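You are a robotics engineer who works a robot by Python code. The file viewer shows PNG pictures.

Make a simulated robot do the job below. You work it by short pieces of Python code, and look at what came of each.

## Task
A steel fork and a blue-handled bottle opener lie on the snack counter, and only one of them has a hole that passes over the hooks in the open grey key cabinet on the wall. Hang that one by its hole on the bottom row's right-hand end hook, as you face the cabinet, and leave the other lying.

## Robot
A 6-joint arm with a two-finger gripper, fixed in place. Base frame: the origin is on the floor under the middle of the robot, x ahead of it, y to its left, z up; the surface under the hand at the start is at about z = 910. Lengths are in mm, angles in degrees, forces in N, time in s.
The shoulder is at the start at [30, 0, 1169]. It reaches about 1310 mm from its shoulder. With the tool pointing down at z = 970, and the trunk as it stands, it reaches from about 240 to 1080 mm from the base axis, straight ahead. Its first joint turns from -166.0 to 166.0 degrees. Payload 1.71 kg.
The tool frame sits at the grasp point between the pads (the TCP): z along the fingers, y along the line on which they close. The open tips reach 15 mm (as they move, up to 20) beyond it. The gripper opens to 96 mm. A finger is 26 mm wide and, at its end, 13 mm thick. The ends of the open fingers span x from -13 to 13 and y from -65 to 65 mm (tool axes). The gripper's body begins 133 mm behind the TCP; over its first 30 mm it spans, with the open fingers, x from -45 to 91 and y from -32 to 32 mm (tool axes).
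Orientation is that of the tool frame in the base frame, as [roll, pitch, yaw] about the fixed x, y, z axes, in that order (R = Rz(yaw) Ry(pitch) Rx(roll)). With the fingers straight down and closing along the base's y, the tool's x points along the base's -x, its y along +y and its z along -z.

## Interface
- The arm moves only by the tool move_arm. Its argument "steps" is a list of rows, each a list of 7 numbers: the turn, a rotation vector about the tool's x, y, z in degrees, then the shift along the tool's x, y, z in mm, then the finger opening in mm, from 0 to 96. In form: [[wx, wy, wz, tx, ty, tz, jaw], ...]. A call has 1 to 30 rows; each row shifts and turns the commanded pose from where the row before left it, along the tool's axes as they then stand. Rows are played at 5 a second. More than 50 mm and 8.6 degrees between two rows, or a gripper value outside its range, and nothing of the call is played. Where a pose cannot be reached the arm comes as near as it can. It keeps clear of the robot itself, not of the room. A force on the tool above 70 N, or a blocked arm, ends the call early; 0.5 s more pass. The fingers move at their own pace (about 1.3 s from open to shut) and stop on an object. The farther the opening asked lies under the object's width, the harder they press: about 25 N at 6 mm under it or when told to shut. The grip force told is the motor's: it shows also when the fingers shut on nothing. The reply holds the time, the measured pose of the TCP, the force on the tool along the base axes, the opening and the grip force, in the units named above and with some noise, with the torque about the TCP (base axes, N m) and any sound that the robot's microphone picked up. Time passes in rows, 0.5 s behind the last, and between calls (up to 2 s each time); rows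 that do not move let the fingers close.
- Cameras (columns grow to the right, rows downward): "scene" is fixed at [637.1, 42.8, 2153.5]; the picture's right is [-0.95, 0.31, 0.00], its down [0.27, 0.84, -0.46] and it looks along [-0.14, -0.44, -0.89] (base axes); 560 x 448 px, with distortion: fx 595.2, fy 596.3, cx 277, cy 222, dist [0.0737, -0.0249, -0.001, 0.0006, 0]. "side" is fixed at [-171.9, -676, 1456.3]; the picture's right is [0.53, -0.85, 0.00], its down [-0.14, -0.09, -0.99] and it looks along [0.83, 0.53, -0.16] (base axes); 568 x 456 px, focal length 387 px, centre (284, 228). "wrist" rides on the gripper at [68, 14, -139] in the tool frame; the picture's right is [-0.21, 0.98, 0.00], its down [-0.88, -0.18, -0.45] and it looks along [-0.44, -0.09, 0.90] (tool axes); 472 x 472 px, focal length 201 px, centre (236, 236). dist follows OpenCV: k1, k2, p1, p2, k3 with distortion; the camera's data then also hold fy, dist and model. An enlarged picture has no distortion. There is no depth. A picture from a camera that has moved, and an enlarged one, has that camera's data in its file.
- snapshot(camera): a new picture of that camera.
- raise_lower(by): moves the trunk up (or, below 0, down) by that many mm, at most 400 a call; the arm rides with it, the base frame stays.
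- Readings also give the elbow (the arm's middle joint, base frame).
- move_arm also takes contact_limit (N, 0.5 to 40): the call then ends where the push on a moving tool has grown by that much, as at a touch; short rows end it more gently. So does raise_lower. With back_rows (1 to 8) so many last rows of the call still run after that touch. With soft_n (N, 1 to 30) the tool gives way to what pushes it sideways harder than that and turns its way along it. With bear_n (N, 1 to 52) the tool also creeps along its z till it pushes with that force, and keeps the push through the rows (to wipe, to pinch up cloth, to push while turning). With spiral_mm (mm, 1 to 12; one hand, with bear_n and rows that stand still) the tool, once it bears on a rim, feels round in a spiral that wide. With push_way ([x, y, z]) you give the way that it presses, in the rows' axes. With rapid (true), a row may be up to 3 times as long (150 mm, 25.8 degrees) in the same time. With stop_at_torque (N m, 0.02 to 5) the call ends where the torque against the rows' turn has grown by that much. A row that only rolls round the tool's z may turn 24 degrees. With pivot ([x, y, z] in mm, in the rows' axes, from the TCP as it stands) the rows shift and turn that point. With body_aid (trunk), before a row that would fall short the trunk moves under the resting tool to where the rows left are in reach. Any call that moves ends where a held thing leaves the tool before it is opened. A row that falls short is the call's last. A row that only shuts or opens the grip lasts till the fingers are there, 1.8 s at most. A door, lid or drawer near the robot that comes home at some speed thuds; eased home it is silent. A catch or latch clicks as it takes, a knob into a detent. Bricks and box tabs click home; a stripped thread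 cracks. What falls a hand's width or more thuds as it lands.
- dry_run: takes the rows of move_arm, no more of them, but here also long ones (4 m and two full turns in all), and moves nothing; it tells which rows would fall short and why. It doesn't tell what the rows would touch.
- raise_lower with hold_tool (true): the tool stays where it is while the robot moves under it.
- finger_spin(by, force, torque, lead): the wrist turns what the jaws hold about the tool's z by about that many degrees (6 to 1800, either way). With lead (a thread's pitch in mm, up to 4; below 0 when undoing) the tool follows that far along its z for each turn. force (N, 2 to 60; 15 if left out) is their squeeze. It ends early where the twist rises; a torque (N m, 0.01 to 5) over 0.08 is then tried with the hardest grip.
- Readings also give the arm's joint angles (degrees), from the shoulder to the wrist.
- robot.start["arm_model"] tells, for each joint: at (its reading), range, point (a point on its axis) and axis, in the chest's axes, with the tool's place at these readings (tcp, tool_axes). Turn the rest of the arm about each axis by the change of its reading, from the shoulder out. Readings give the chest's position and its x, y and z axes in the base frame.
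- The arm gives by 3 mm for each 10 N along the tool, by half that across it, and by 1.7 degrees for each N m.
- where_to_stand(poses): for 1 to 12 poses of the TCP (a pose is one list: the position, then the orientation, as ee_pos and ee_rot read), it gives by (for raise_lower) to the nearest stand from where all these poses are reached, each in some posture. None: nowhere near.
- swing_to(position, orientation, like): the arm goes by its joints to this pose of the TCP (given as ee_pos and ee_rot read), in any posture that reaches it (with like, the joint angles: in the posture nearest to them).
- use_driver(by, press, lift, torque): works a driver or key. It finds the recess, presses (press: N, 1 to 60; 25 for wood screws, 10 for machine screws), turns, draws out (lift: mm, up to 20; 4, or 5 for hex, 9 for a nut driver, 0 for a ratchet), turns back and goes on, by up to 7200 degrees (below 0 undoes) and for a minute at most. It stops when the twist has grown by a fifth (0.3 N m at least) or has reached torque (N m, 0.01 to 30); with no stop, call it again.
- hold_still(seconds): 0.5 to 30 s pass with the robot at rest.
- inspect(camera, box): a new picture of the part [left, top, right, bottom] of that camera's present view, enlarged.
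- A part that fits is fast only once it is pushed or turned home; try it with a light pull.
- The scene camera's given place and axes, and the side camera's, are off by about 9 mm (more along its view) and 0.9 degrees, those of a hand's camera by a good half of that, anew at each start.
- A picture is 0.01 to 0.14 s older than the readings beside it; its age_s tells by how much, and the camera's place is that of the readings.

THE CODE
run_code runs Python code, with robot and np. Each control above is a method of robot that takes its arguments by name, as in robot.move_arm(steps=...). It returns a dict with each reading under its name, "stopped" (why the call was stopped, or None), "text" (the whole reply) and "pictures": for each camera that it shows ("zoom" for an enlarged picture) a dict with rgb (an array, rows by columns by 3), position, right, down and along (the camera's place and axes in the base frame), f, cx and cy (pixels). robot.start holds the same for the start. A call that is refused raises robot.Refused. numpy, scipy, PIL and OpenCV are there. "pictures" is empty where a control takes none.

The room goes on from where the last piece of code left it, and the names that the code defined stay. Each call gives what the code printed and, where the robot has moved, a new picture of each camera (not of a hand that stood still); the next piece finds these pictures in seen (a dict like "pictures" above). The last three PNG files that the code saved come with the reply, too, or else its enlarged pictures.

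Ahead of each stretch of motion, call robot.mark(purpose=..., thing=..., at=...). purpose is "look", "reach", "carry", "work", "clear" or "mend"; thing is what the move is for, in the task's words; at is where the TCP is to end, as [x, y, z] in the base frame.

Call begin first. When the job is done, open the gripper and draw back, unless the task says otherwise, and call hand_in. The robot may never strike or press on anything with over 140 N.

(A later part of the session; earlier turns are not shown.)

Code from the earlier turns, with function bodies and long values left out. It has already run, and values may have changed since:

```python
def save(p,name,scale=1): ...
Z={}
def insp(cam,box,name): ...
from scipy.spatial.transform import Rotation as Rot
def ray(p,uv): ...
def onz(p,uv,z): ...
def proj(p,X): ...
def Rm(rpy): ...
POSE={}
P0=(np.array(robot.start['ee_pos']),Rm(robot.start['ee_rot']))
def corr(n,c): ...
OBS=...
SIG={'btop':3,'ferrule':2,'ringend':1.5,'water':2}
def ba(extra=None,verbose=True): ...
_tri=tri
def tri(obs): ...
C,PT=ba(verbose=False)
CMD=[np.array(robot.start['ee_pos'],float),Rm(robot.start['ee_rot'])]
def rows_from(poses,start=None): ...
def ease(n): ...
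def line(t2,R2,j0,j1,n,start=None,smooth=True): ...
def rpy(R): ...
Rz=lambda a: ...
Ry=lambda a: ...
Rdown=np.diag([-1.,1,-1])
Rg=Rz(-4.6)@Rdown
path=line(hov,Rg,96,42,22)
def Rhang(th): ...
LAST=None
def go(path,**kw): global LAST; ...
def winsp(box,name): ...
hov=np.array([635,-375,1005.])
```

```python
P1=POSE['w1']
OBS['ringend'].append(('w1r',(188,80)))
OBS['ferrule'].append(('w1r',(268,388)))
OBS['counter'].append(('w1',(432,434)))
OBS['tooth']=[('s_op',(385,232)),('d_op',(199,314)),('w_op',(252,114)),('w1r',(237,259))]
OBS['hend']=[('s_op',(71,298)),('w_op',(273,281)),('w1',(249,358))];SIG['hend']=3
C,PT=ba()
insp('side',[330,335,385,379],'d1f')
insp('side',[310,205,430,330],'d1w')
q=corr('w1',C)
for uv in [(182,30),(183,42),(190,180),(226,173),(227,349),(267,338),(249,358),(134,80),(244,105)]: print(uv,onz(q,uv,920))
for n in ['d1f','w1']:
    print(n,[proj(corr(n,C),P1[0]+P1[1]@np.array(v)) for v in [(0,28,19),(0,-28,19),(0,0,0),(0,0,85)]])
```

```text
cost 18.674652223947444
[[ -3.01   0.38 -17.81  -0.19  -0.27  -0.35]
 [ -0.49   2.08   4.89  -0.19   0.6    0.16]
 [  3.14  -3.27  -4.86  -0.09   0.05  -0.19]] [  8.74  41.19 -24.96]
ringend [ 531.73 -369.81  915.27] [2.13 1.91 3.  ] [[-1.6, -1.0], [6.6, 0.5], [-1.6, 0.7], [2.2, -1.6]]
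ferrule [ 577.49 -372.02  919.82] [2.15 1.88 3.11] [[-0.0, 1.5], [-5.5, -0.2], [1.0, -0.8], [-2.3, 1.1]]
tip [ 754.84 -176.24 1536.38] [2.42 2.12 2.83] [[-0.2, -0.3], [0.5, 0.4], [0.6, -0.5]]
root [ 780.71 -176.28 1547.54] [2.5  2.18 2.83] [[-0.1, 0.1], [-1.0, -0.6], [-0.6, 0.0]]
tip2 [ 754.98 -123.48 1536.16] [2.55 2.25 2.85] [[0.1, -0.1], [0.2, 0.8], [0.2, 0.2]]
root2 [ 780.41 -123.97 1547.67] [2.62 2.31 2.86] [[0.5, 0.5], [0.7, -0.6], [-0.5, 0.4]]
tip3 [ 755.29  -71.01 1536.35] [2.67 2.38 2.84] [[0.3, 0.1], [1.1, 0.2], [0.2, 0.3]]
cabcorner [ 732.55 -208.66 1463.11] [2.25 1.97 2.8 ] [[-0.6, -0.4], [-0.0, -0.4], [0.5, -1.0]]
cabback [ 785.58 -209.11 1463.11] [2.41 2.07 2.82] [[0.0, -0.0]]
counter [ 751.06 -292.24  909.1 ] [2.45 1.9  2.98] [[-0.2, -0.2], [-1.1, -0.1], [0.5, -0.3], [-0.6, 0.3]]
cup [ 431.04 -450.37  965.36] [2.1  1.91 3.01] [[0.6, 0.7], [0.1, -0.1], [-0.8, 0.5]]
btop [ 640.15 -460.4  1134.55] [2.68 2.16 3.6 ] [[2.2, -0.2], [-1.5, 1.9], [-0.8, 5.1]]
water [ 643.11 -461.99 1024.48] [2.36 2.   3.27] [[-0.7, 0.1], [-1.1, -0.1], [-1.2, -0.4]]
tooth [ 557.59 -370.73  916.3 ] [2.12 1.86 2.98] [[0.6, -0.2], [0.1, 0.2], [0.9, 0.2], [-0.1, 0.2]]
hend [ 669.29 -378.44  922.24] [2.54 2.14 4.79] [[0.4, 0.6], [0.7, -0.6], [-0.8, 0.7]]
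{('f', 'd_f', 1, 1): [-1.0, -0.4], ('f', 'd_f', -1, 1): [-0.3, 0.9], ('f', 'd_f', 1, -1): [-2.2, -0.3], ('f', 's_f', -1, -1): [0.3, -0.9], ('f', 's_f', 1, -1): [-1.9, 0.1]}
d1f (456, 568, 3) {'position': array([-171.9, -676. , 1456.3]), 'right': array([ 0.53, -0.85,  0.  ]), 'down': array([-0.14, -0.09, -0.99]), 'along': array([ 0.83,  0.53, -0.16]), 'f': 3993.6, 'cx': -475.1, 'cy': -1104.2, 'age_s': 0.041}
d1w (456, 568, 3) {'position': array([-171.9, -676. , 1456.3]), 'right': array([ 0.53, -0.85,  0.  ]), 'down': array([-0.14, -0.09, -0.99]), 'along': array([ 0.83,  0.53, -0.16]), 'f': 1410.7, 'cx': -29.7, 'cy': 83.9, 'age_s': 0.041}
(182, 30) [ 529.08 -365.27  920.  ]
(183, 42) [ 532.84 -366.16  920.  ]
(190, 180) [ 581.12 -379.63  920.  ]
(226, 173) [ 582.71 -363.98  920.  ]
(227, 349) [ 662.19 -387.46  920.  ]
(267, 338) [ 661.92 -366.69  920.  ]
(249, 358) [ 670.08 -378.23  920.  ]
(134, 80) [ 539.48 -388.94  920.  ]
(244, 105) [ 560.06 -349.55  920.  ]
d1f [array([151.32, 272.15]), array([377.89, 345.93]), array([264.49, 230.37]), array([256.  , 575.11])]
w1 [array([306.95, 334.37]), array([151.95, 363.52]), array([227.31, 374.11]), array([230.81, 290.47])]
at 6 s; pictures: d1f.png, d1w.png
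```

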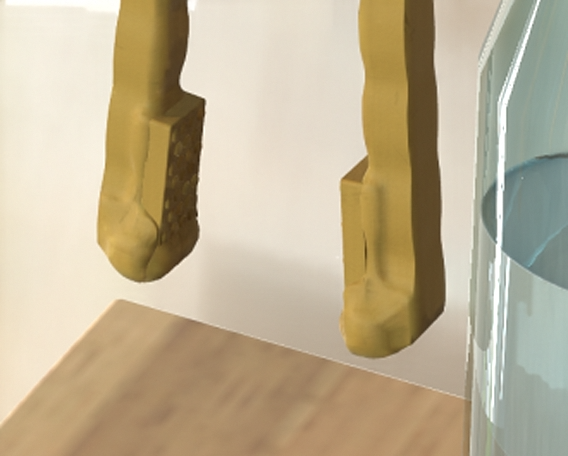

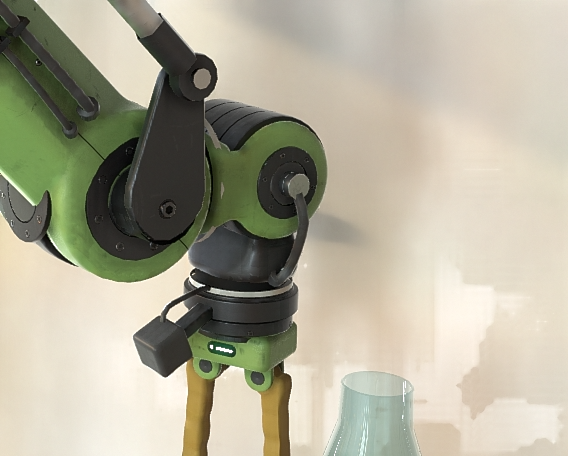

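```python
FO1=[('w1',(152,408),1,-1),('w1',(167,455),-1,-1),('w1',(300,381),1,1),('w1',(309,432),-1,1),('d1f',(170,125),1,1),('d1f',(205,99),-1,1),('d1f',(341,179),1,-1)]
def padfit(c):
    A=np.zeros((3,3));b=np.zeros(3)
    for n,uv,sx,sy in FO1:
        o,d=ray(corr(n,c),uv);M=np.eye(3)-np.outer(d,d);B=P1[1]@np.diag([sx,sy,1]);A+=B.T@M@B;b+=B.T@M@(o-P1[0])
    return np.linalg.solve(A,b)
def ex(Pn,c):
    fp=padfit(c)
    return np.concatenate([(proj(corr(n,c),P1[0]+P1[1]@(fp*[sx,sy,1]))-uv)/(2 if n[0]=='w' else 3) for n,uv,sx,sy in FO1])
OBS['ringend']=[('s_op',(458,215)),('d_op',(154,370)),('w_op',(247,74)),('w1r',(191,80))]
C,PT=ba(ex)
print(padfit(C),ex(PT,C))
q=corr('w1',C)
for uv in [(182,30),(183,42),(190,180),(226,173),(227,349),(267,338),(249,358)]: print(uv,onz(q,uv,920))
```

```text
cost 16.808654939978084
[[ -2.28   0.04 -15.14  -0.16  -0.21  -0.5 ]
 [  0.32   1.21   3.82  -0.26   0.49   0.2 ]
 [  1.54  -6.07  -5.62  -0.11   0.09  -0.2 ]] [  8.69  41.19 -25.34]
ringend [ 528.9  -370.14  915.54] [0.92 0.59 3.01] [[-1.9, -0.0], [2.9, 0.2], [-0.5, -0.1], [0.9, -1.2]]
ferrule [ 574.34 -372.44  920.67] [0.83 0.56 3.12] [[0.1, 1.2], [-4.9, -0.1], [0.9, -0.8], [-2.0, 1.1]]
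tip [ 752.31 -176.57 1535.84] [1.71 1.32 2.88] [[-0.2, -0.4], [0.4, 0.4], [0.8, -0.3]]
root [ 778.14 -176.57 1546.95] [1.78 1.4  2.88] [[-0.2, -0.0], [-1.1, -0.6], [-0.4, -0.2]]
tip2 [ 752.33 -123.91 1535.67] [1.85 1.42 2.9 ] [[0.2, -0.0], [0.1, 0.6], [0.0, 0.3]]
root2 [ 777.72 -124.36 1547.16] [1.91 1.5  2.91] [[0.5, 0.6], [0.6, -0.9], [-0.6, 0.4]]
tip3 [ 752.53  -71.53 1535.88] [1.97 1.52 2.9 ] [[0.4, 0.4], [1.0, 0.1], [-0.3, 0.3]]
cabcorner [ 729.99 -209.03 1462.55] [1.49 1.1  2.87] [[-0.4, -0.4], [0.1, 0.1], [0.7, -0.7]]
cabback [ 782.89 -209.33 1462.55] [1.61 1.25 2.88] [[0.0, -0.0]]
counter [ 747.51 -292.67  909.38] [1.09 0.62 3.03] [[-0.4, -0.4], [-0.7, 0.3], [0.3, -0.6], [-0.1, 0.4]]
cup [ 428.33 -450.75  966.32] [1.06 0.91 2.99] [[0.9, 0.8], [0.0, -0.1], [-0.8, 0.8]]
btop [ 637.43 -460.54 1134.7 ] [2.06 1.44 3.66] [[2.4, -0.4], [-1.4, 2.0], [-0.5, 5.6]]
water [ 640.16 -462.05 1024.9 ] [1.44 1.03 3.31] [[-0.6, 0.0], [-1.0, -0.0], [-0.9, -0.2]]
tooth [ 554.54 -371.18  917.15] [0.82 0.49 2.99] [[0.6, -0.4], [0.7, 0.2], [0.8, 0.4], [0.2, 0.0]]
hend [ 666.05 -378.85  922.19] [1.49 1.3  4.81] [[0.4, 0.5], [0.4, -1.0], [-0.6, 0.8]]
{('f', 'd_f', 1, 1): [-0.5, -0.4], ('f', 'd_f', -1, 1): [0.2, 0.7], ('f', 'd_f', 1, -1): [-2.1, -0.4], ('f', 's_f', -1, -1): [-1.3, -0.8], ('f', 's_f', 1, -1): [-3.5, 0.3]}
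[  8.34  20.84 -21.66] [-0.21 -0.24  0.19  0.14 -0.04 -0.06 -0.22 -0.39  0.1   0.45 -0.39 -0.25 -0.03 -0.38]
(182, 30) [ 526.09 -365.86  920.  ]
(183, 42) [ 529.85 -366.76  920.  ]
(190, 180) [ 578.01 -380.16  920.  ]
(226, 173) [ 579.59 -364.55  920.  ]
(227, 349) [ 658.89 -387.93  920.  ]
(267, 338) [ 658.61 -367.21  920.  ]
(249, 358) [ 666.76 -378.71  920.  ]
at 6 s; pictures: none, as the robot has not moved
```

```python
D=Rdown@P0[1].T
CMD[0]=P0[0]+D@(CMD[0]-P0[0]);CMD[1]=D@CMD[1]
print(CMD[0],rpy(CMD[1]))
Rg=Rz(-3.8)@Rdown
robot.mark(purpose='reach',thing='blue-handled bottle opener',at=[639,-376,931])
r=go(line(np.array([639,-376.3,931.]),Rg,42,36,8),contact_limit=4)
insp('side',[322,368,382,424],'d2')
winsp([150,130,320,300],'w2')
```

```text
[ 637.14 -373.93 1005.81] [179.88   0.19 175.4 ]
t: 9.2
ee_pos: [637.0, -377.6, 933.0]
ee_rot: [-179.8, 0.1, 176.0]
ft_force: [0.0, 0.3, -0.4]
ft_torque: [-0.02, 0.01, 0.03]
grip_width: 35.6
gripper_force: 0.0
joint angles: [32.7, 39.0, 0.0, 141.9, 0.3, 89.1, -28.7]
elbow: [294.6, -171.3, 1556.0]
joints allow a turn about the tool's z of: [200.0, -140.0]
trunk travel left (down, up): [-336.0, 54.0]
chest position: [18.8, -0.6, 1168.2]
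chest axes: [[0.9999, 0.0, -0.0158], [0.0, 1.0, 0.0], [0.0158, 0.0, 0.9999]]
cmd [ 639.  -376.3  931. ] [-180.     0.   176.2] stopped None
d2 (456, 568, 3) {'position': array([-171.9, -676. , 1456.3]), 'right': array([ 0.53, -0.85,  0.  ]), 'down': array([-0.14, -0.09, -0.99]), 'along': array([ 0.83,  0.53, -0.16]), 'f': 3148.9, 'cx': -269.7, 'cy': -1140.0, 'age_s': 0.029}
w2 {'position': array([ 569.8, -359.3, 1071.9]), 'right': array([ 0.27,  0.96, -0.  ]), 'down': array([ 0.86, -0.24,  0.45]), 'along': array([ 0.43, -0.13, -0.89]), 'f': 558.6, 'cx': 238.8, 'cy': 294.3, 'age_s': 0.025}
at 9 s; pictures: scene, wrist, side, d2.png, w2.png
```

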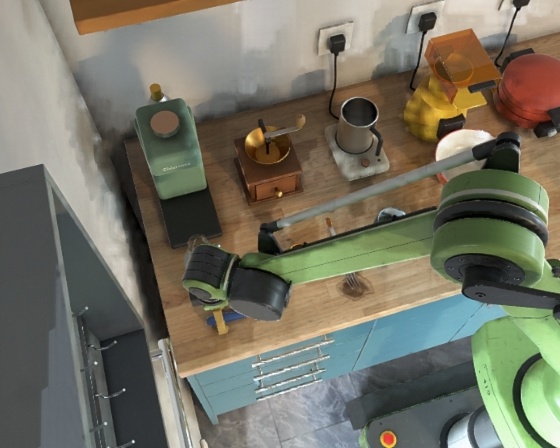

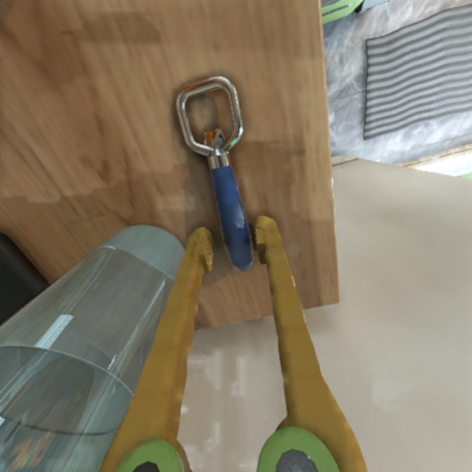

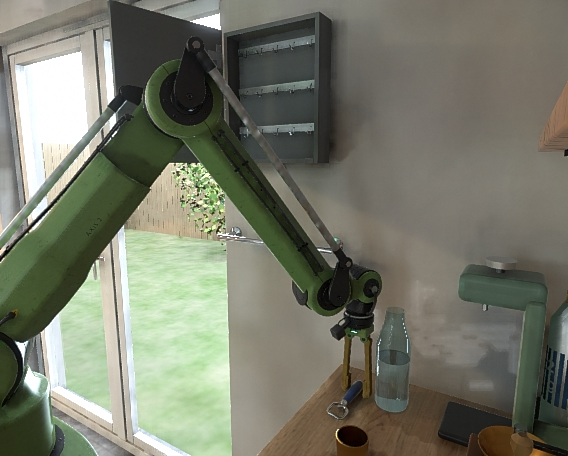

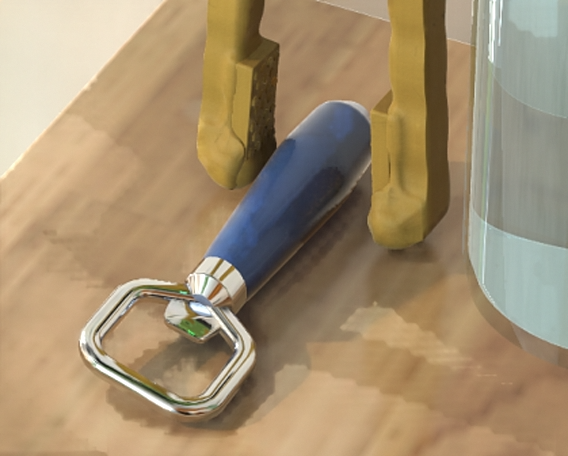

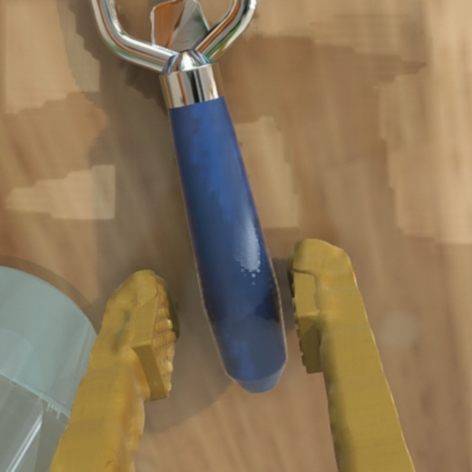

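```python
P2=POSE['w2']
winsp([165,65,265,165],'w2r')
print(Z['w2r']['position'],seen['wrist']['position'])
q=corr('w2',C)
for uv in [(170,109),(224,97),(205,300),(278,285),(225,372),(286,360)]:
    X=onz(q,uv,920);print(uv,X,P2[1].T@(X-P2[0]))
for n in ['d2','w2']:
    print(n,[proj(corr(n,C),P2[0]+P2[1]@np.array(v)) for v in [(0,25,20),(0,-25,20),(8.4,18,-21.7),(8.4,-18,-21.7)]])
```

```text
w2r {'position': array([ 569.8, -359.3, 1071.9]), 'right': array([ 0.27,  0.96, -0.  ]), 'down': array([ 0.86, -0.24,  0.45]), 'along': array([ 0.43, -0.13, -0.89]), 'f': 949.6, 'cx': 335.1, 'cy': 807.1, 'age_s': 0.025}
[ 569.8 -359.3 1071.9] [ 569.8 -359.3 1071.9]
(170, 109) [ 579.18 -379.92  920.  ] [57.54 -6.3  12.92]
(224, 97) [ 580.13 -365.29  920.  ] [57.61  8.36 12.87]
(205, 300) [ 636.05 -387.82  920.  ] [  0.25 -10.21  13.04]
(278, 285) [ 637.1  -364.74  920.  ] [ 0.82 12.88 12.95]
(225, 372) [ 663.54 -389.37  920.  ] [-27.27  -9.85  13.08]
(286, 360) [ 664.33 -368.75  920.  ] [-26.62  10.78  13.01]
d2 [array([240.04, 171.23]), array([397.36, 229.05]), array([251.75,  61.75]), array([366.52, 101.3 ])]
w2 [array([314.88, 270.72]), array([161.99, 299.07]), array([302.12, 315.05]), array([159.51, 340.51])]
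at 9 s; pictures: w2r.png
```

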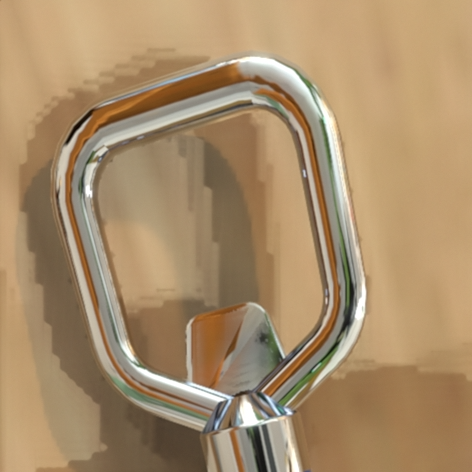

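```python
CMD[0]=np.array([637.0,-377.5,932.5]);CMD[1]=Rm([-179.9,0.1,176.2])
t=CMD[0]+np.array([0,1.7,-1.2])
robot.mark(purpose='reach',thing='blue-handled bottle opener',at=[637,-376,931])
r=go([(t,CMD[1],30),(t,CMD[1],10),(t,CMD[1],10)])
insp('side',[322,368,382,424],'d3')
winsp([135,65,345,275],'w3')
```

```text
t: 10.3
ee_pos: [636.5, -375.9, 930.3]
ee_rot: [-179.8, 0.0, 176.0]
ft_force: [-0.1, -0.1, -0.2]
mean force: [0.05, 0.27, 0.5]
ft_torque: [-0.05, 0.03, 0.01]
grip_width: 22.4
gripper_force: 25.0
joint angles: [32.5, 39.1, 0.0, 142.1, 0.3, 89.1, -28.5]
elbow: [294.4, -169.6, 1557.4]
joints allow a turn about the tool's z of: [200.0, -140.0]
trunk travel left (down, up): [-336.0, 54.0]
chest position: [18.7, -0.7, 1168.2]
chest axes: [[0.9999, 0.0, -0.0157], [0.0, 1.0, 0.0], [0.0157, 0.0, 0.9999]]
cmd [ 637.  -375.8  931.3] [-179.9    0.1  176.2] stopped None
d3 (456, 568, 3) {'position': array([-171.9, -676. , 1456.3]), 'right': array([ 0.53, -0.85,  0.  ]), 'down': array([-0.14, -0.09, -0.99]), 'along': array([ 0.83,  0.53, -0.16]), 'f': 3148.9, 'cx': -269.7, 'cy': -1140.0, 'age_s': 0.031}
w3 {'position': array([ 570. , -356.5, 1070.2]), 'right': array([ 0.28,  0.96, -0.01]), 'down': array([ 0.86, -0.24,  0.45]), 'along': array([ 0.43, -0.13, -0.9 ]), 'f': 452.2, 'cx': 227.0, 'cy': 384.3, 'age_s': 0.028}
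at 10 s; pictures: scene, wrist, side, d3.png, w3.png
```

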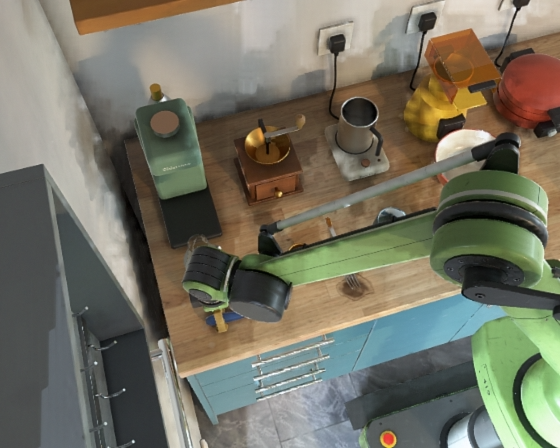

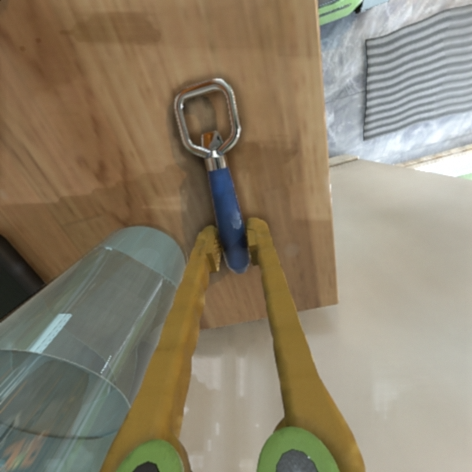

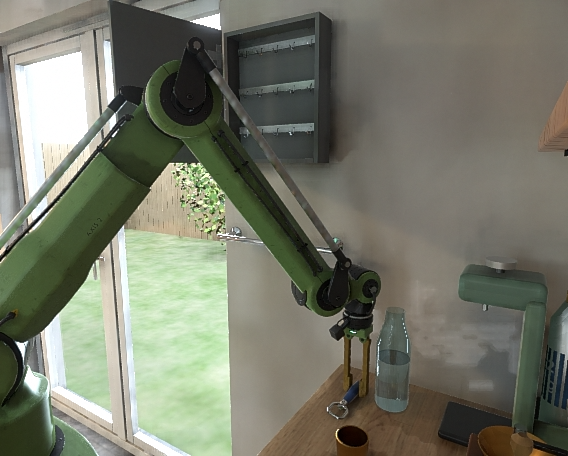

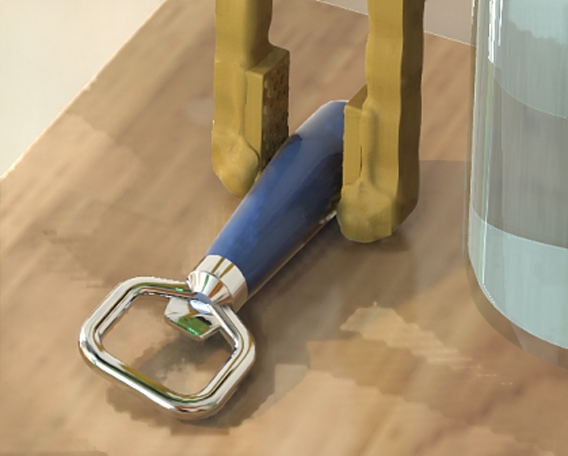

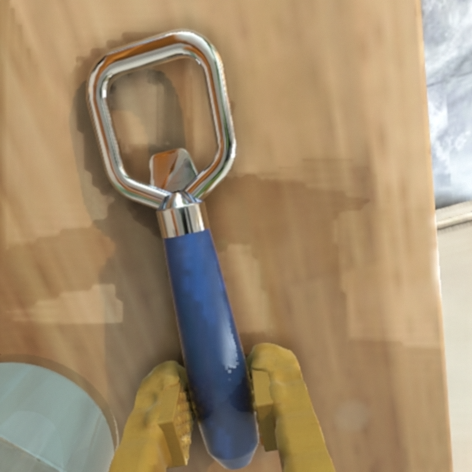

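```python
P3=POSE['w3']
def ony(p,uv,y):
    o,d=ray(p,uv);return o+d*(y-o[1])/d[1]
q=corr('d_hook',C)
HOOK=np.array([ony(q,uv,-176.6) for uv in [(372,187),(379,205),(386,220),(398,225),(409,220),(411,205),(412,153),(420,151)]])
print(HOOK)
print('rail',tri([(corr('w0',C),(288,268)),(corr('d0',C),(342,250))]),tri([(corr('w0',C),(416,249)),(corr('d0',C),(219,237))]))
BAR=P3[1].T@(np.array([529,-369.3,916])-P3[0]);print('bar in tool',BAR)
TH=35.
Rh=Rhang(TH)
pre=np.array([716,-176.6,1562])-Rh@BAR;print('pre',pre)
def smooth(s): s=np.clip(s,0,1);return s*s*(3-2*s)
def trap(s,a=.2):
    s=np.clip(s,0,1);v=1/(1-a)
    return np.where(s<a,v*s*s/(2*a),np.where(s>1-a,1-v*(1-s)**2/(2*a),v*(s-a/2)))
lift=np.array([628,-366,1040.])
pathA=line(lift,Rz(-3.8)@Rdown,10,10,6)
def carry(start):
    out=[]
    B=[start,np.array([605,-335,1250.]),np.array([570,-185,1470.]),pre]
    for s in np.arange(1,31)/30:
        u=float(trap(s,.2))
        t=(1-u)**3*B[0]+3*(1-u)**2*u*B[1]+3*(1-u)*u*u*B[2]+u**3*B[3]
        out.append((t,Ry(-(90-TH)*u)@Rz(-3.8-176.2*u)@Rdown,10))
    return out
pathB=carry(lift)
rw=np.array(rows_from(pathB,start=pathA[-1][:2]));print(np.linalg.norm(rw[:,:3],axis=1).max(),np.linalg.norm(rw[:,3:6],axis=1).max())
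for t,R,_ in pathB[::2]+pathB[-1:]: print(t,t+R@BAR,t+R@[-32,0,9],t+R@[0,0,-252])
print(robot.dry_run(steps=rows_from(pathA[-1:]+pathB[1::2]+[(np.array([766,-176.6,1532])-Rh@BAR,Rh,10)]))['text'])
```

```text
[[ 752.09 -176.6  1535.9 ]
 [ 756.   -176.6  1531.6 ]
 [ 759.91 -176.6  1528.02]
 [ 766.6  -176.6  1527.13]
 [ 772.75 -176.6  1528.77]
 [ 773.8  -176.6  1532.69]
 [ 774.09 -176.6  1546.06]
 [ 778.6  -176.6  1546.9 ]]
rail (array([ 733.58, -276.58, 1227.27]), array([14.52, 14.52])) (array([ 737.58,  126.06, 1222.8 ]), array([0.93, 0.93]))
bar in tool [107.7   -0.86  14.3 ]
pre [ 642.51 -177.46 1481.98]
7.690553800136602 27.25853931970083
[ 627.76 -365.67 1042.19] [ 520.36 -358.25 1027.53] [ 659.69 -368.13 1033.29] [ 626.92 -365.67 1294.19]
[ 625.81 -362.75 1059.71] [ 519.87 -346.19 1042.22] [ 657.65 -367.93 1051.66] [ 618.25 -362.75 1311.6 ]
[ 621.82 -355.41 1094.77] [ 521.31 -320.99 1072.02] [ 652.7  -365.88 1088.32] [ 600.84 -355.41 1345.9 ]
[ 616.05 -341.79 1144.82] [ 528.86 -283.6  1116.27] [ 643.93 -359.3  1140.21] [ 575.91 -341.79 1393.61]
[ 610.37 -324.52 1195.97] [ 542.94 -245.26 1164.74] [ 633.37 -348.25 1192.33] [ 550.47 -324.52 1440.75]
[ 605.43 -305.02 1245.26] [ 562.04 -209.86 1215.82] [ 622.27 -333.41 1241.36] [ 526.16 -305.02 1484.47]
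[ 601.65 -284.18 1291.94] [ 584.49 -179.35 1269.16] [ 611.67 -315.39 1286.4 ] [ 503.52 -284.18 1524.05]
[ 599.44 -262.93 1335.25] [ 608.44 -155.27 1323.81] [ 602.65 -294.92 1326.77] [ 483.08 -262.93 1558.77]
[ 599.22 -242.17 1374.43] [ 632.16 -138.7  1378.2 ] [ 596.26 -272.84 1361.96] [ 465.37 -242.17 1587.95]
[ 601.41 -222.8  1408.74] [ 654.2 -130.3 1430.2] [ 593.46 -250.16 1391.6 ] [ 450.93 -222.8  1610.87]
[ 606.42 -205.74 1437.4 ] [ 673.59 -130.24 1477.29] [ 595.06 -227.99 1415.47] [ 440.26 -205.74 1626.86]
[ 614.66 -191.89 1459.67] [ 690.02 -138.33 1516.72] [ 601.69 -207.59 1433.39] [ 433.9  -191.89 1635.25]
[ 625.98 -182.48 1474.3 ] [ 703.29 -153.23 1544.82] [ 613.15 -190.92 1444.82] [ 432.3  -182.48 1635.52]
[ 636.02 -178.58 1480.26] [ 711.53 -167.39 1557.57] [ 624.19 -181.65 1449.34] [ 434.03 -178.58 1630.92]
[ 641.76 -177.55 1481.85] [ 715.51 -175.53 1561.61] [ 630.67 -177.89 1450.51] [ 435.82 -177.55 1627.08]
[ 642.51 -177.46 1481.98] [ 716.  -176.6 1562. ] [ 631.53 -177.46 1450.61] [ 436.08 -177.46 1626.52]
every row is in reach
at 10 s; pictures: scene, wrist, side
```

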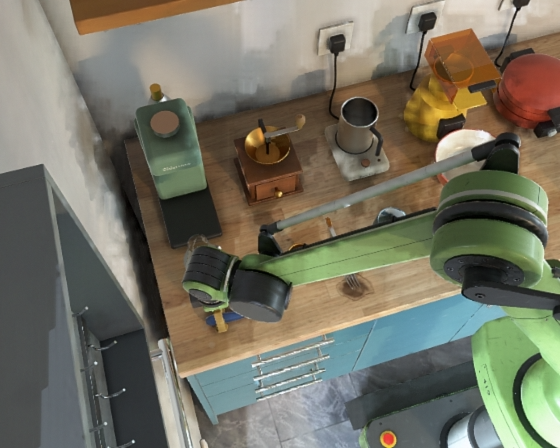

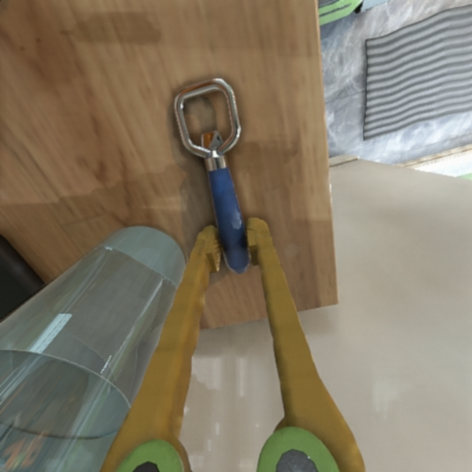

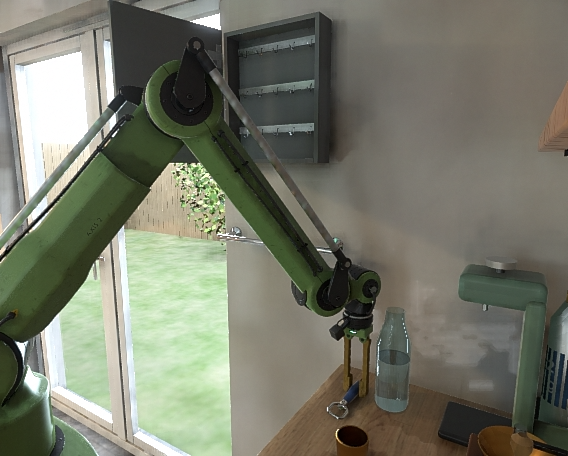

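```python
robot.mark(purpose='carry',thing='blue-handled bottle opener',at=[692,-177,1452])
r=go(pathA)
winsp([135,65,345,275],'w4')
insp('side',[315,325,385,385],'d4')
```

```text
t: 11.8
ee_pos: [626.5, -368.5, 1039.2]
ee_rot: [-179.8, 0.0, 176.0]
ft_force: [-0.6, 0.2, -0.5]
ft_torque: [0.01, -0.01, 0.07]
grip_width: 22.4
gripper_force: 25.2
joint angles: [32.4, 28.5, 0.0, 131.7, 0.3, 89.1, -28.4]
elbow: [230.0, -127.1, 1608.0]
joints allow a turn about the tool's z of: [200.0, -140.0]
trunk travel left (down, up): [-336.0, 54.0]
chest position: [18.7, -0.6, 1168.2]
chest axes: [[0.9999, 0.0, -0.0157], [0.0, 1.0, 0.0], [0.0157, 0.0, 0.9999]]
cmd [ 628. -366. 1040.] [-180.     0.   176.2] stopped None
w4 {'position': array([ 560.8, -346.7, 1177.4]), 'right': array([ 0.27,  0.96, -0.  ]), 'down': array([ 0.86, -0.24,  0.45]), 'along': array([ 0.43, -0.13, -0.9 ]), 'f': 452.2, 'cx': 227.0, 'cy': 384.3, 'age_s': 0.027}
d4 (456, 568, 3) {'position': array([-171.9, -676. , 1456.3]), 'right': array([ 0.53, -0.85,  0.  ]), 'down': array([-0.14, -0.09, -0.99]), 'along': array([ 0.83,  0.53, -0.16]), 'f': 2938.9, 'cx': -217.6, 'cy': -737.2, 'age_s': 0.03}
at 12 s; pictures: scene, wrist, side, w4.png, d4.png
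```

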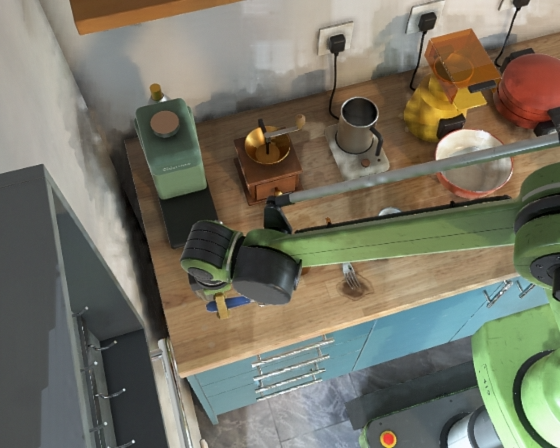

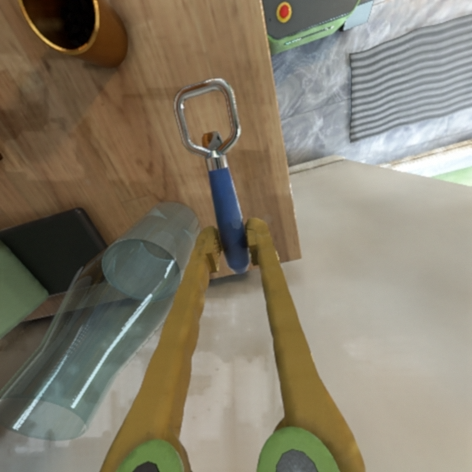

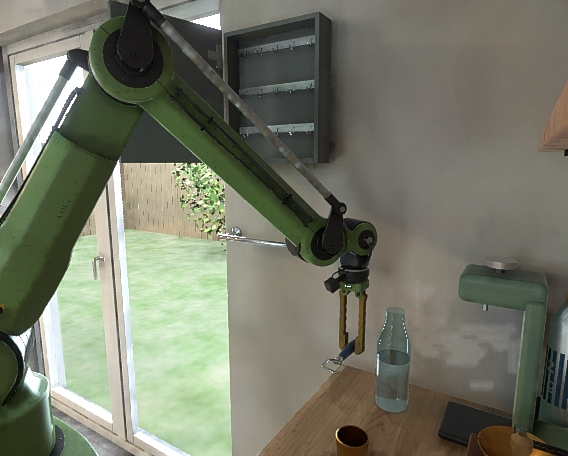

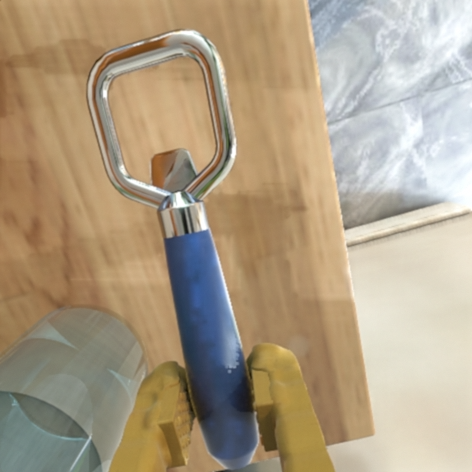

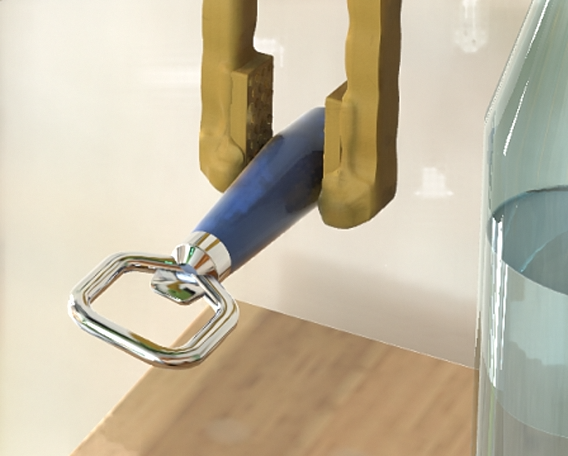

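```python
r=go(pathB)
winsp([120,30,320,230],'w5')
insp('side',[275,105,355,180],'d5')
insp('scene',[85,300,215,404],'s5')
```

```text
t: 18.0
ee_pos: [642.5, -178.0, 1481.0]
ee_rot: [179.7, -55.0, 0.4]
ft_force: [0.3, -1.1, -0.7]
ft_torque: [-0.02, 0.02, -0.05]
grip_width: 22.4
gripper_force: 24.5
joint angles: [24.9, -16.2, 0.0, 92.0, 32.0, 41.3, 140.0]
elbow: [-96.6, 58.8, 1648.4]
joints allow a turn about the tool's z of: [30.0, -310.0]
trunk travel left (down, up): [-336.0, 54.0]
chest position: [18.4, -0.5, 1168.1]
chest axes: [[0.9999, 0.0, -0.0155], [0.0, 1.0, -0.0001], [0.0155, 0.0001, 0.9999]]
cmd [ 642.51 -177.46 1481.98] [180. -55.   0.] stopped None
w5 {'position': array([ 568. , -190.6, 1615.7]), 'right': array([-0.12, -0.98, -0.17]), 'down': array([-0.87,  0.18, -0.47]), 'along': array([ 0.49,  0.09, -0.87]), 'f': 474.8, 'cx': 273.8, 'cy': 486.2, 'age_s': 0.023}
d5 (456, 568, 3) {'position': array([-171.9, -676. , 1456.3]), 'right': array([ 0.53, -0.85,  0.  ]), 'down': array([-0.14, -0.09, -0.99]), 'along': array([ 0.83,  0.53, -0.16]), 'f': 2351.2, 'cx': 95.5, 'cy': 747.8, 'age_s': 0.026}
s5 (445, 560, 3) {'position': array([ 637.1,   42.8, 2153.5]), 'right': array([-0.95,  0.31,  0.  ]), 'down': array([ 0.27,  0.84, -0.46]), 'along': array([-0.14, -0.44, -0.89]), 'f': 2568.2, 'cx': 824.0, 'cy': -333.8, 'age_s': 0.024}
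at 18 s; pictures: scene, wrist, side, w5.png, d5.png, s5.png
```

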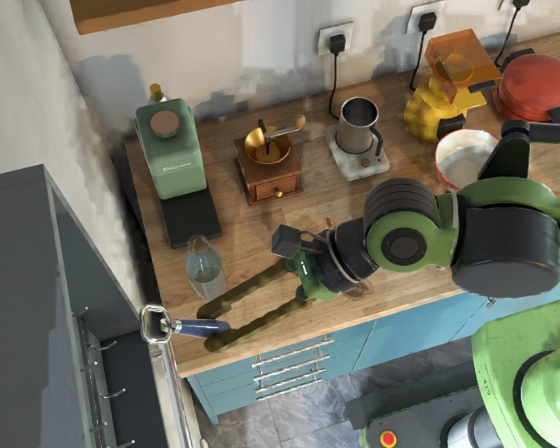

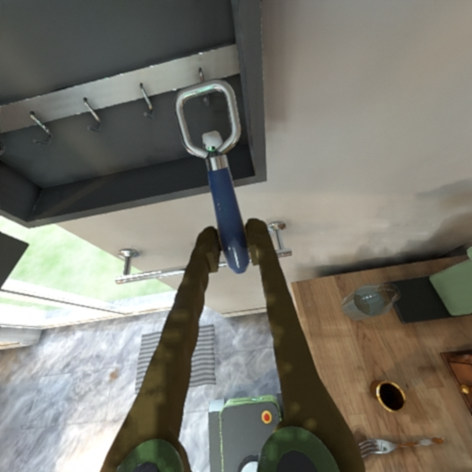

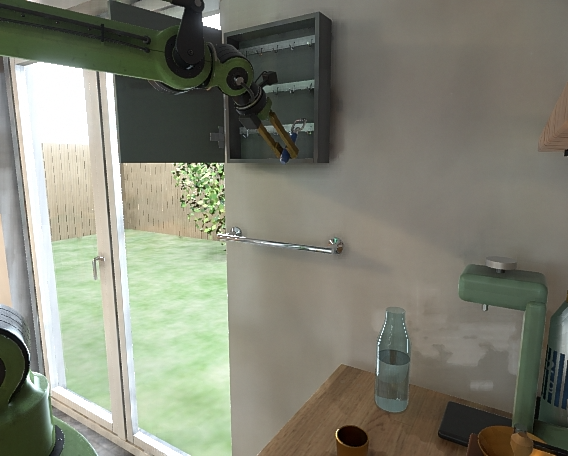

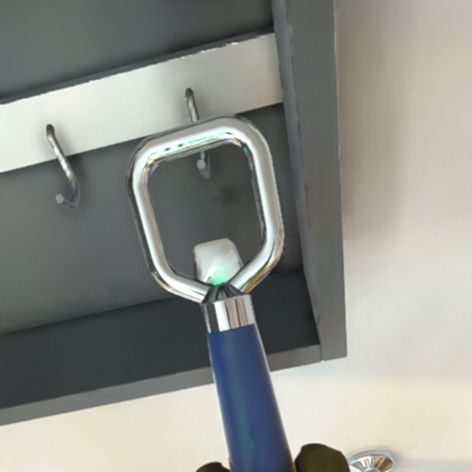

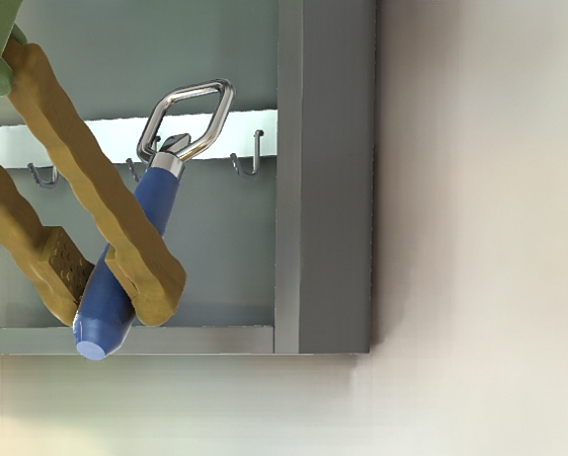

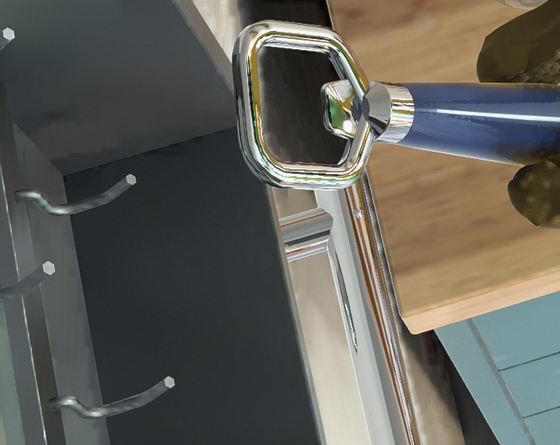

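```python
winsp([170,60,250,140],'w5r')
insp('side',[284,112,320,141],'d5r')
OBS['root'].append(('w5',(189,93)))
OBS['root2'].append(('w5',(50,129)))
OBS['tip2'].append(('w5',(60,199)))
OBS['tip'].append(('w5',(201,164)))
OBS['cabcorner'].append(('w5',(321,344)))
OBS['bar5']=[('w5',(188,138)),('d5',(198,90)),('s5',(246,103))];SIG['bar5']=2
OBS['tooth5']=[('w5',(213,243)),('d5',(179,136)),('s5',(324,107))];SIG['tooth5']=2
C,PT=ba(ex)
print(CMD[0]+CMD[1]@BAR)
```

```text
w5r {'position': array([ 568. , -190.6, 1615.7]), 'right': array([-0.12, -0.98, -0.17]), 'down': array([-0.87,  0.18, -0.47]), 'along': array([ 0.49,  0.09, -0.87]), 'f': 1187.0, 'cx': 389.4, 'cy': 1038.4, 'age_s': 0.023}
d5r (456, 568, 3) {'position': array([-171.9, -676. , 1456.3]), 'right': array([ 0.53, -0.85,  0.  ]), 'down': array([-0.14, -0.09, -0.99]), 'along': array([ 0.83,  0.53, -0.16]), 'f': 6080.6, 'cx': 1.0, 'cy': 1824.0, 'age_s': 0.026}
cost 22.456764277033606
[[  0.03   3.56 -16.72   0.02  -0.34  -0.82]
 [  4.55   2.04   3.13  -0.28   0.14   0.04]
 [  1.6   -6.58  -5.85  -0.14   0.15  -0.55]] [  8.76  41.5  -24.64]
ringend [ 528.46 -370.58  915.04] [0.81 0.6  1.39] [[-1.8, -0.1], [2.1, 0.1], [-1.0, -0.6], [0.8, -1.0]]
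ferrule [ 574.03 -372.6   920.11] [0.76 0.58 1.59] [[0.2, 1.1], [-5.4, -0.2], [0.3, -1.1], [-1.9, 1.3]]
tip [ 752.   -173.71 1535.03] [1.34 0.59 1.45] [[-0.4, -0.3], [0.2, 0.3], [1.2, -0.2], [0.6, 0.5]]
root [ 777.86 -173.51 1546.1 ] [1.39 0.65 1.44] [[-0.2, 0.2], [-1.3, -0.5], [-0.1, -0.4], [0.5, -0.3]]
tip2 [ 751.7  -120.97 1534.84] [1.47 0.64 1.46] [[0.0, -0.0], [-0.1, 0.3], [0.2, 0.5], [0.2, 0.3]]
root2 [ 777.06 -121.05 1546.21] [1.53 0.7  1.46] [[0.7, 1.0], [-0.3, -0.6], [-0.3, 0.1], [0.9, -0.6]]
tip3 [ 751.53  -68.51 1534.98] [1.6  0.7  1.47] [[0.4, 0.2], [0.8, -0.3], [-0.1, 0.5]]
cabcorner [ 729.71 -206.71 1461.58] [1.16 0.48 1.45] [[-0.4, -0.9], [0.2, 0.3], [0.4, -0.8], [-0.9, -0.1]]
cabback [ 782.72 -206.59 1461.58] [1.29 0.65 1.48] [[-0.0, -0.0]]
counter [ 747.02 -291.63  908.73] [1.04 0.5  1.68] [[-0.5, -0.4], [-0.8, 0.1], [0.1, -0.7], [-0.1, 0.3]]
cup [ 428.51 -451.8   965.85] [0.97 0.87 1.51] [[0.7, 0.9], [-0.1, -0.1], [-1.3, 0.7]]
btop [ 638.06 -459.9  1134.16] [2.04 1.42 2.66] [[2.4, -0.2], [-1.4, 2.0], [-0.6, 5.5]]
water [ 640.68 -461.61 1024.42] [1.4  1.02 2.04] [[-0.6, 0.2], [-1.0, -0.1], [-1.2, -0.3]]
tooth [ 554.17 -371.47  916.62] [0.73 0.5  1.33] [[0.7, -0.5], [0.1, 0.2], [0.2, -0.0], [0.2, 0.3]]
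hend [ 665.92 -378.38  921.83] [1.46 1.29 4.04] [[0.3, 0.5], [0.1, -1.2], [-0.4, 0.8]]
bar5 [ 717.41 -175.77 1559.06] [1.37 0.64 1.47] [[-0.5, 0.2], [0.6, 0.0], [-0.1, -0.3]]
tooth5 [ 701.19 -176.39 1538.91] [1.33 0.61 1.51] [[-0.4, -0.4], [1.2, 0.6], [0.5, 0.1]]
{('f', 'd_f', 1, 1): [-0.3, -0.3], ('f', 'd_f', -1, 1): [0.8, 0.8], ('f', 'd_f', 1, -1): [-1.1, -0.7], ('f', 's_f', -1, -1): [-1.2, -0.7], ('f', 's_f', 1, -1): [-3.2, 0.6]}
[ 716.  -176.6 1562. ]
at 18 s; pictures: w5r.png, d5r.png
```

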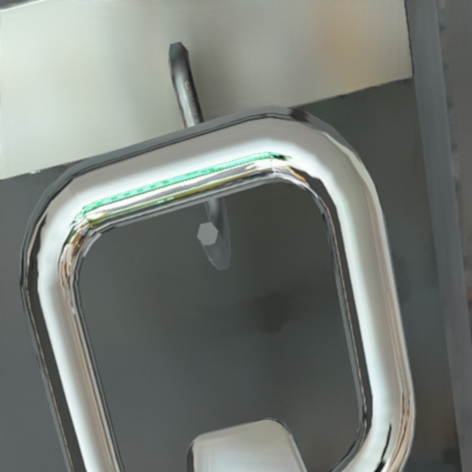

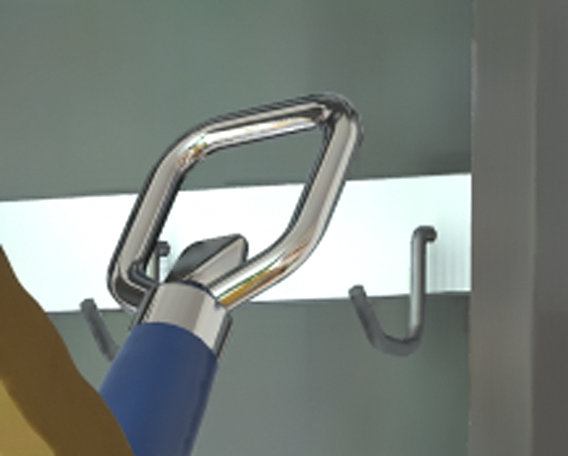

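```python
butt=ony(corr('d5',C),(90,351),-177.8);bar=PT['bar5']
print('butt',butt,'theta',np.degrees(np.arctan2(bar[0]-butt[0],bar[2]-butt[2])),np.linalg.norm(bar-butt))
BAR=CMD[1].T@(bar-CMD[0]);print(BAR)
B=[bar,np.array([752,-173.7,1556.]),np.array([765.5,-173.7,1550.]),np.array([765.5,-173.7,1535.5])]
path=[]
for u in ease(14):
    b=(1-u)**3*B[0]+3*(1-u)**2*u*B[1]+3*(1-u)*u*u*B[2]+u**3*B[3]
    R=Rhang(TH-1.5*u);path.append((b-R@BAR,R,10))
robot.mark(purpose='carry',thing='blue-handled bottle opener',at=[float(x) for x in path[-1][0]-[0,0,4]])
r=go(path,contact_limit=3)
winsp([150,60,290,200],'w6')
insp('side',[280,115,346,168],'d6')
insp('scene',[90,305,180,377],'s6')
```

```text
butt [ 628.71 -177.8  1451.54] theta 39.521775105927865 139.40169127060608
[106.1   -1.7   17.15]
t: 22.2
ee_pos: [691.5, -176.9, 1455.1]
ee_rot: [179.8, -56.4, 0.1]
ft_force: [0.0, -0.6, -1.1]
ft_torque: [0.0, 0.0, -0.04]
grip_width: 22.4
gripper_force: 24.6
joint angles: [22.4, -10.9, 0.0, 97.0, 30.7, 38.9, 142.6]
elbow: [-59.9, 34.7, 1660.6]
joints allow a turn about the tool's z of: [20.0, -310.0]
trunk travel left (down, up): [-336.0, 54.0]
chest position: [18.5, -0.6, 1168.1]
chest axes: [[0.9999, 0.0, -0.0155], [0.0, 1.0, 0.0], [0.0155, 0.0, 0.9999]]
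cmd [ 692.64 -175.4  1456.49] [180.  -56.5   0. ] stopped None
w6 {'position': array([ 612.9, -190.1, 1588.1]), 'right': array([-0.11, -0.98, -0.17]), 'down': array([-0.86,  0.18, -0.48]), 'along': array([ 0.51,  0.09, -0.86]), 'f': 678.3, 'cx': 289.9, 'cy': 593.4, 'age_s': 0.05}
d6 (456, 568, 3) {'position': array([-171.9, -676. , 1456.3]), 'right': array([ 0.53, -0.85,  0.  ]), 'down': array([-0.14, -0.09, -0.99]), 'along': array([ 0.83,  0.53, -0.16]), 'f': 3327.1, 'cx': 34.5, 'cy': 972.2, 'age_s': 0.02}
s6 (445, 560, 3) {'position': array([ 637.1,   42.8, 2153.5]), 'right': array([-0.95,  0.31,  0.  ]), 'down': array([ 0.27,  0.84, -0.46]), 'along': array([-0.14, -0.44, -0.89]), 'f': 3706.5, 'cx': 1158.3, 'cy': -512.7, 'age_s': 0.051}
at 22 s; pictures: scene, wrist, side, w6.png, d6.png, s6.png
```

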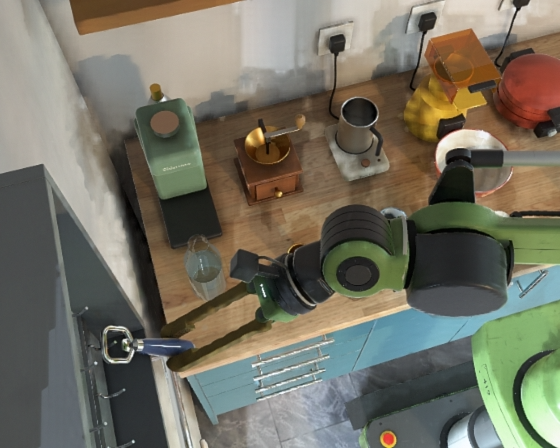

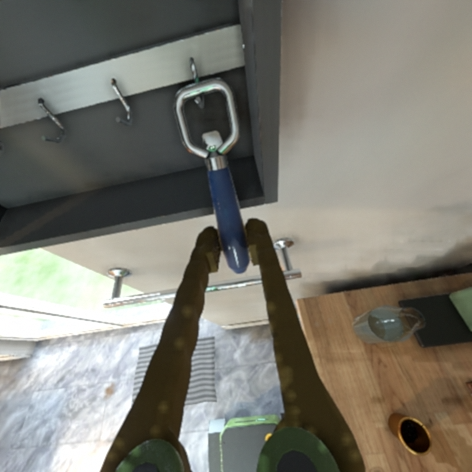

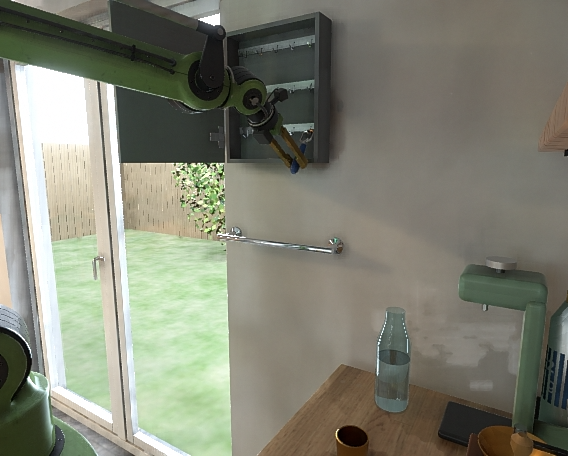

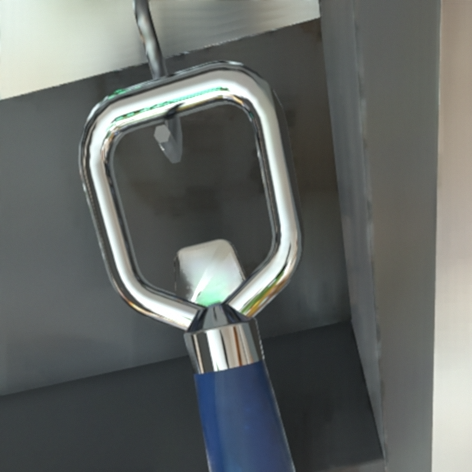

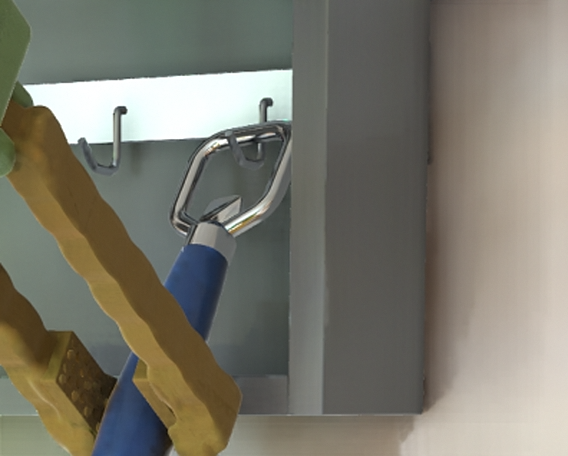

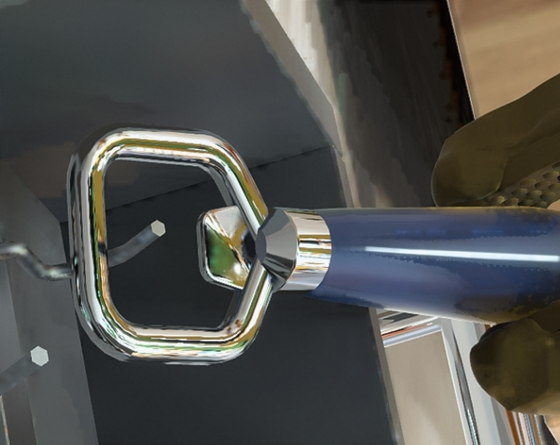

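```python
b6=tri([(corr('w6',C),(169,101)),(corr('d6',C),(251,133)),(corr('s6',C),(91,243))]);print(b6)
t6=tri([(corr('w6',C),(204,244)),(corr('d6',C),(228,198)),(corr('s6',C),(201,247))]);print(t6)
f6=tri([(corr('w6',C),(225,349)),(corr('d6',C),(211,243)),(corr('s6',C),(295,250))]);print(f6)
q=corr('d_hook',C)
print(np.array([ony(q,uv,-173.6) for uv in [(372,187),(379,205),(386,220),(398,225),(409,220),(411,205),(412,153),(420,151)]]))
bar=b6[0];ax=CMD[1]@Rhang(35).T@(PT['bar5']-butt);ax/=np.linalg.norm(ax)
e=PT['cabcorner']-bar
print('theta',np.degrees(np.arctan2(ax[0],ax[2])),'edge along',-(e[0]*ax[0]+e[2]*ax[2]),'edge off axis',e[0]*ax[2]-e[2]*ax[0])
```

```text
(array([ 763.33, -175.03, 1534.93]), array([0.94, 0.83, 0.68]))
(array([ 748.44, -175.59, 1514.85]), array([0.85, 0.64, 0.59]))
(array([ 734.76, -175.86, 1500.24]), array([1.05, 1.58, 1.19]))
[[ 752.17 -173.6  1535.11]
 [ 756.05 -173.6  1530.8 ]
 [ 759.95 -173.6  1527.22]
 [ 766.57 -173.6  1526.32]
 [ 772.65 -173.6  1527.97]
 [ 773.67 -173.6  1531.89]
 [ 773.91 -173.6  1545.27]
 [ 778.37 -173.6  1546.11]]
theta 38.021775105927865 edge along 78.47824895768584 edge off axis 18.68890373427877
at 22 s; pictures: none, as the robot has not moved
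```

```python
b0=CMD[0]+CMD[1]@BAR
path=[]
for u in ease(7):
    b=b0+u*np.array([2.0,1.2,-3.5]);R=Rhang(33.5-2.7*u);path.append((b-R@BAR,R,10))
robot.mark(purpose='carry',thing='blue-handled bottle opener',at=[float(x) for x in path[-1][0]])
r=go(path,contact_limit=2)
winsp([150,60,290,200],'w7')
insp('side',[280,115,346,168],'d7')
insp('scene',[90,305,180,377],'s7')
```

```text
t: 24.0
ee_pos: [698.0, -175.1, 1450.2]
ee_rot: [179.9, -58.6, 0.2]
ft_force: [1.0, 0.0, 0.9]
ft_torque: [0.01, -0.02, 0.01]
grip_width: 22.4
gripper_force: 24.2
joint angles: [22.2, -10.8, 0.0, 98.7, 32.5, 37.1, 141.3]
elbow: [-54.8, 35.3, 1661.1]
joints allow a turn about the tool's z of: [30.0, -310.0]
trunk travel left (down, up): [-336.0, 54.0]
chest position: [18.5, -0.6, 1168.1]
chest axes: [[0.9999, 0.0, -0.0156], [0.0, 1.0, 0.0], [0.0156, 0.0, 0.9999]]
stopped in row 6: the force on the tool changed by as much as was asked; the commanded pose now lies on the row's line, as far along as the tool got
cmd [ 698.  -175.1 1450.2] [179.9 -58.6   0.2] stopped stopped in row 6: the force on the tool changed by as much as was asked; the commanded pose now lies on the row's line, as far along as the tool got
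w7 {'position': array([ 612.7, -188.1, 1580. ]), 'right': array([-0.11, -0.98, -0.17]), 'down': array([-0.84,  0.18, -0.52]), 'along': array([ 0.54,  0.09, -0.84]), 'f': 678.3, 'cx': 289.9, 'cy': 593.4, 'age_s': 0.019}
d7 (456, 568, 3) {'position': array([-171.9, -676. , 1456.3]), 'right': array([ 0.53, -0.85,  0.  ]), 'down': array([-0.14, -0.09, -0.99]), 'along': array([ 0.83,  0.53, -0.16]), 'f': 3327.1, 'cx': 34.5, 'cy': 972.2, 'age_s': 0.023}
s7 (445, 560, 3) {'position': array([ 637.1,   42.8, 2153.5]), 'right': array([-0.95,  0.31,  0.  ]), 'down': array([ 0.27,  0.84, -0.46]), 'along': array([-0.14, -0.44, -0.89]), 'f': 3706.5, 'cx': 1158.3, 'cy': -512.7, 'age_s': 0.02}
at 24 s; pictures: scene, wrist, side, w7.png, d7.png, s7.png
```

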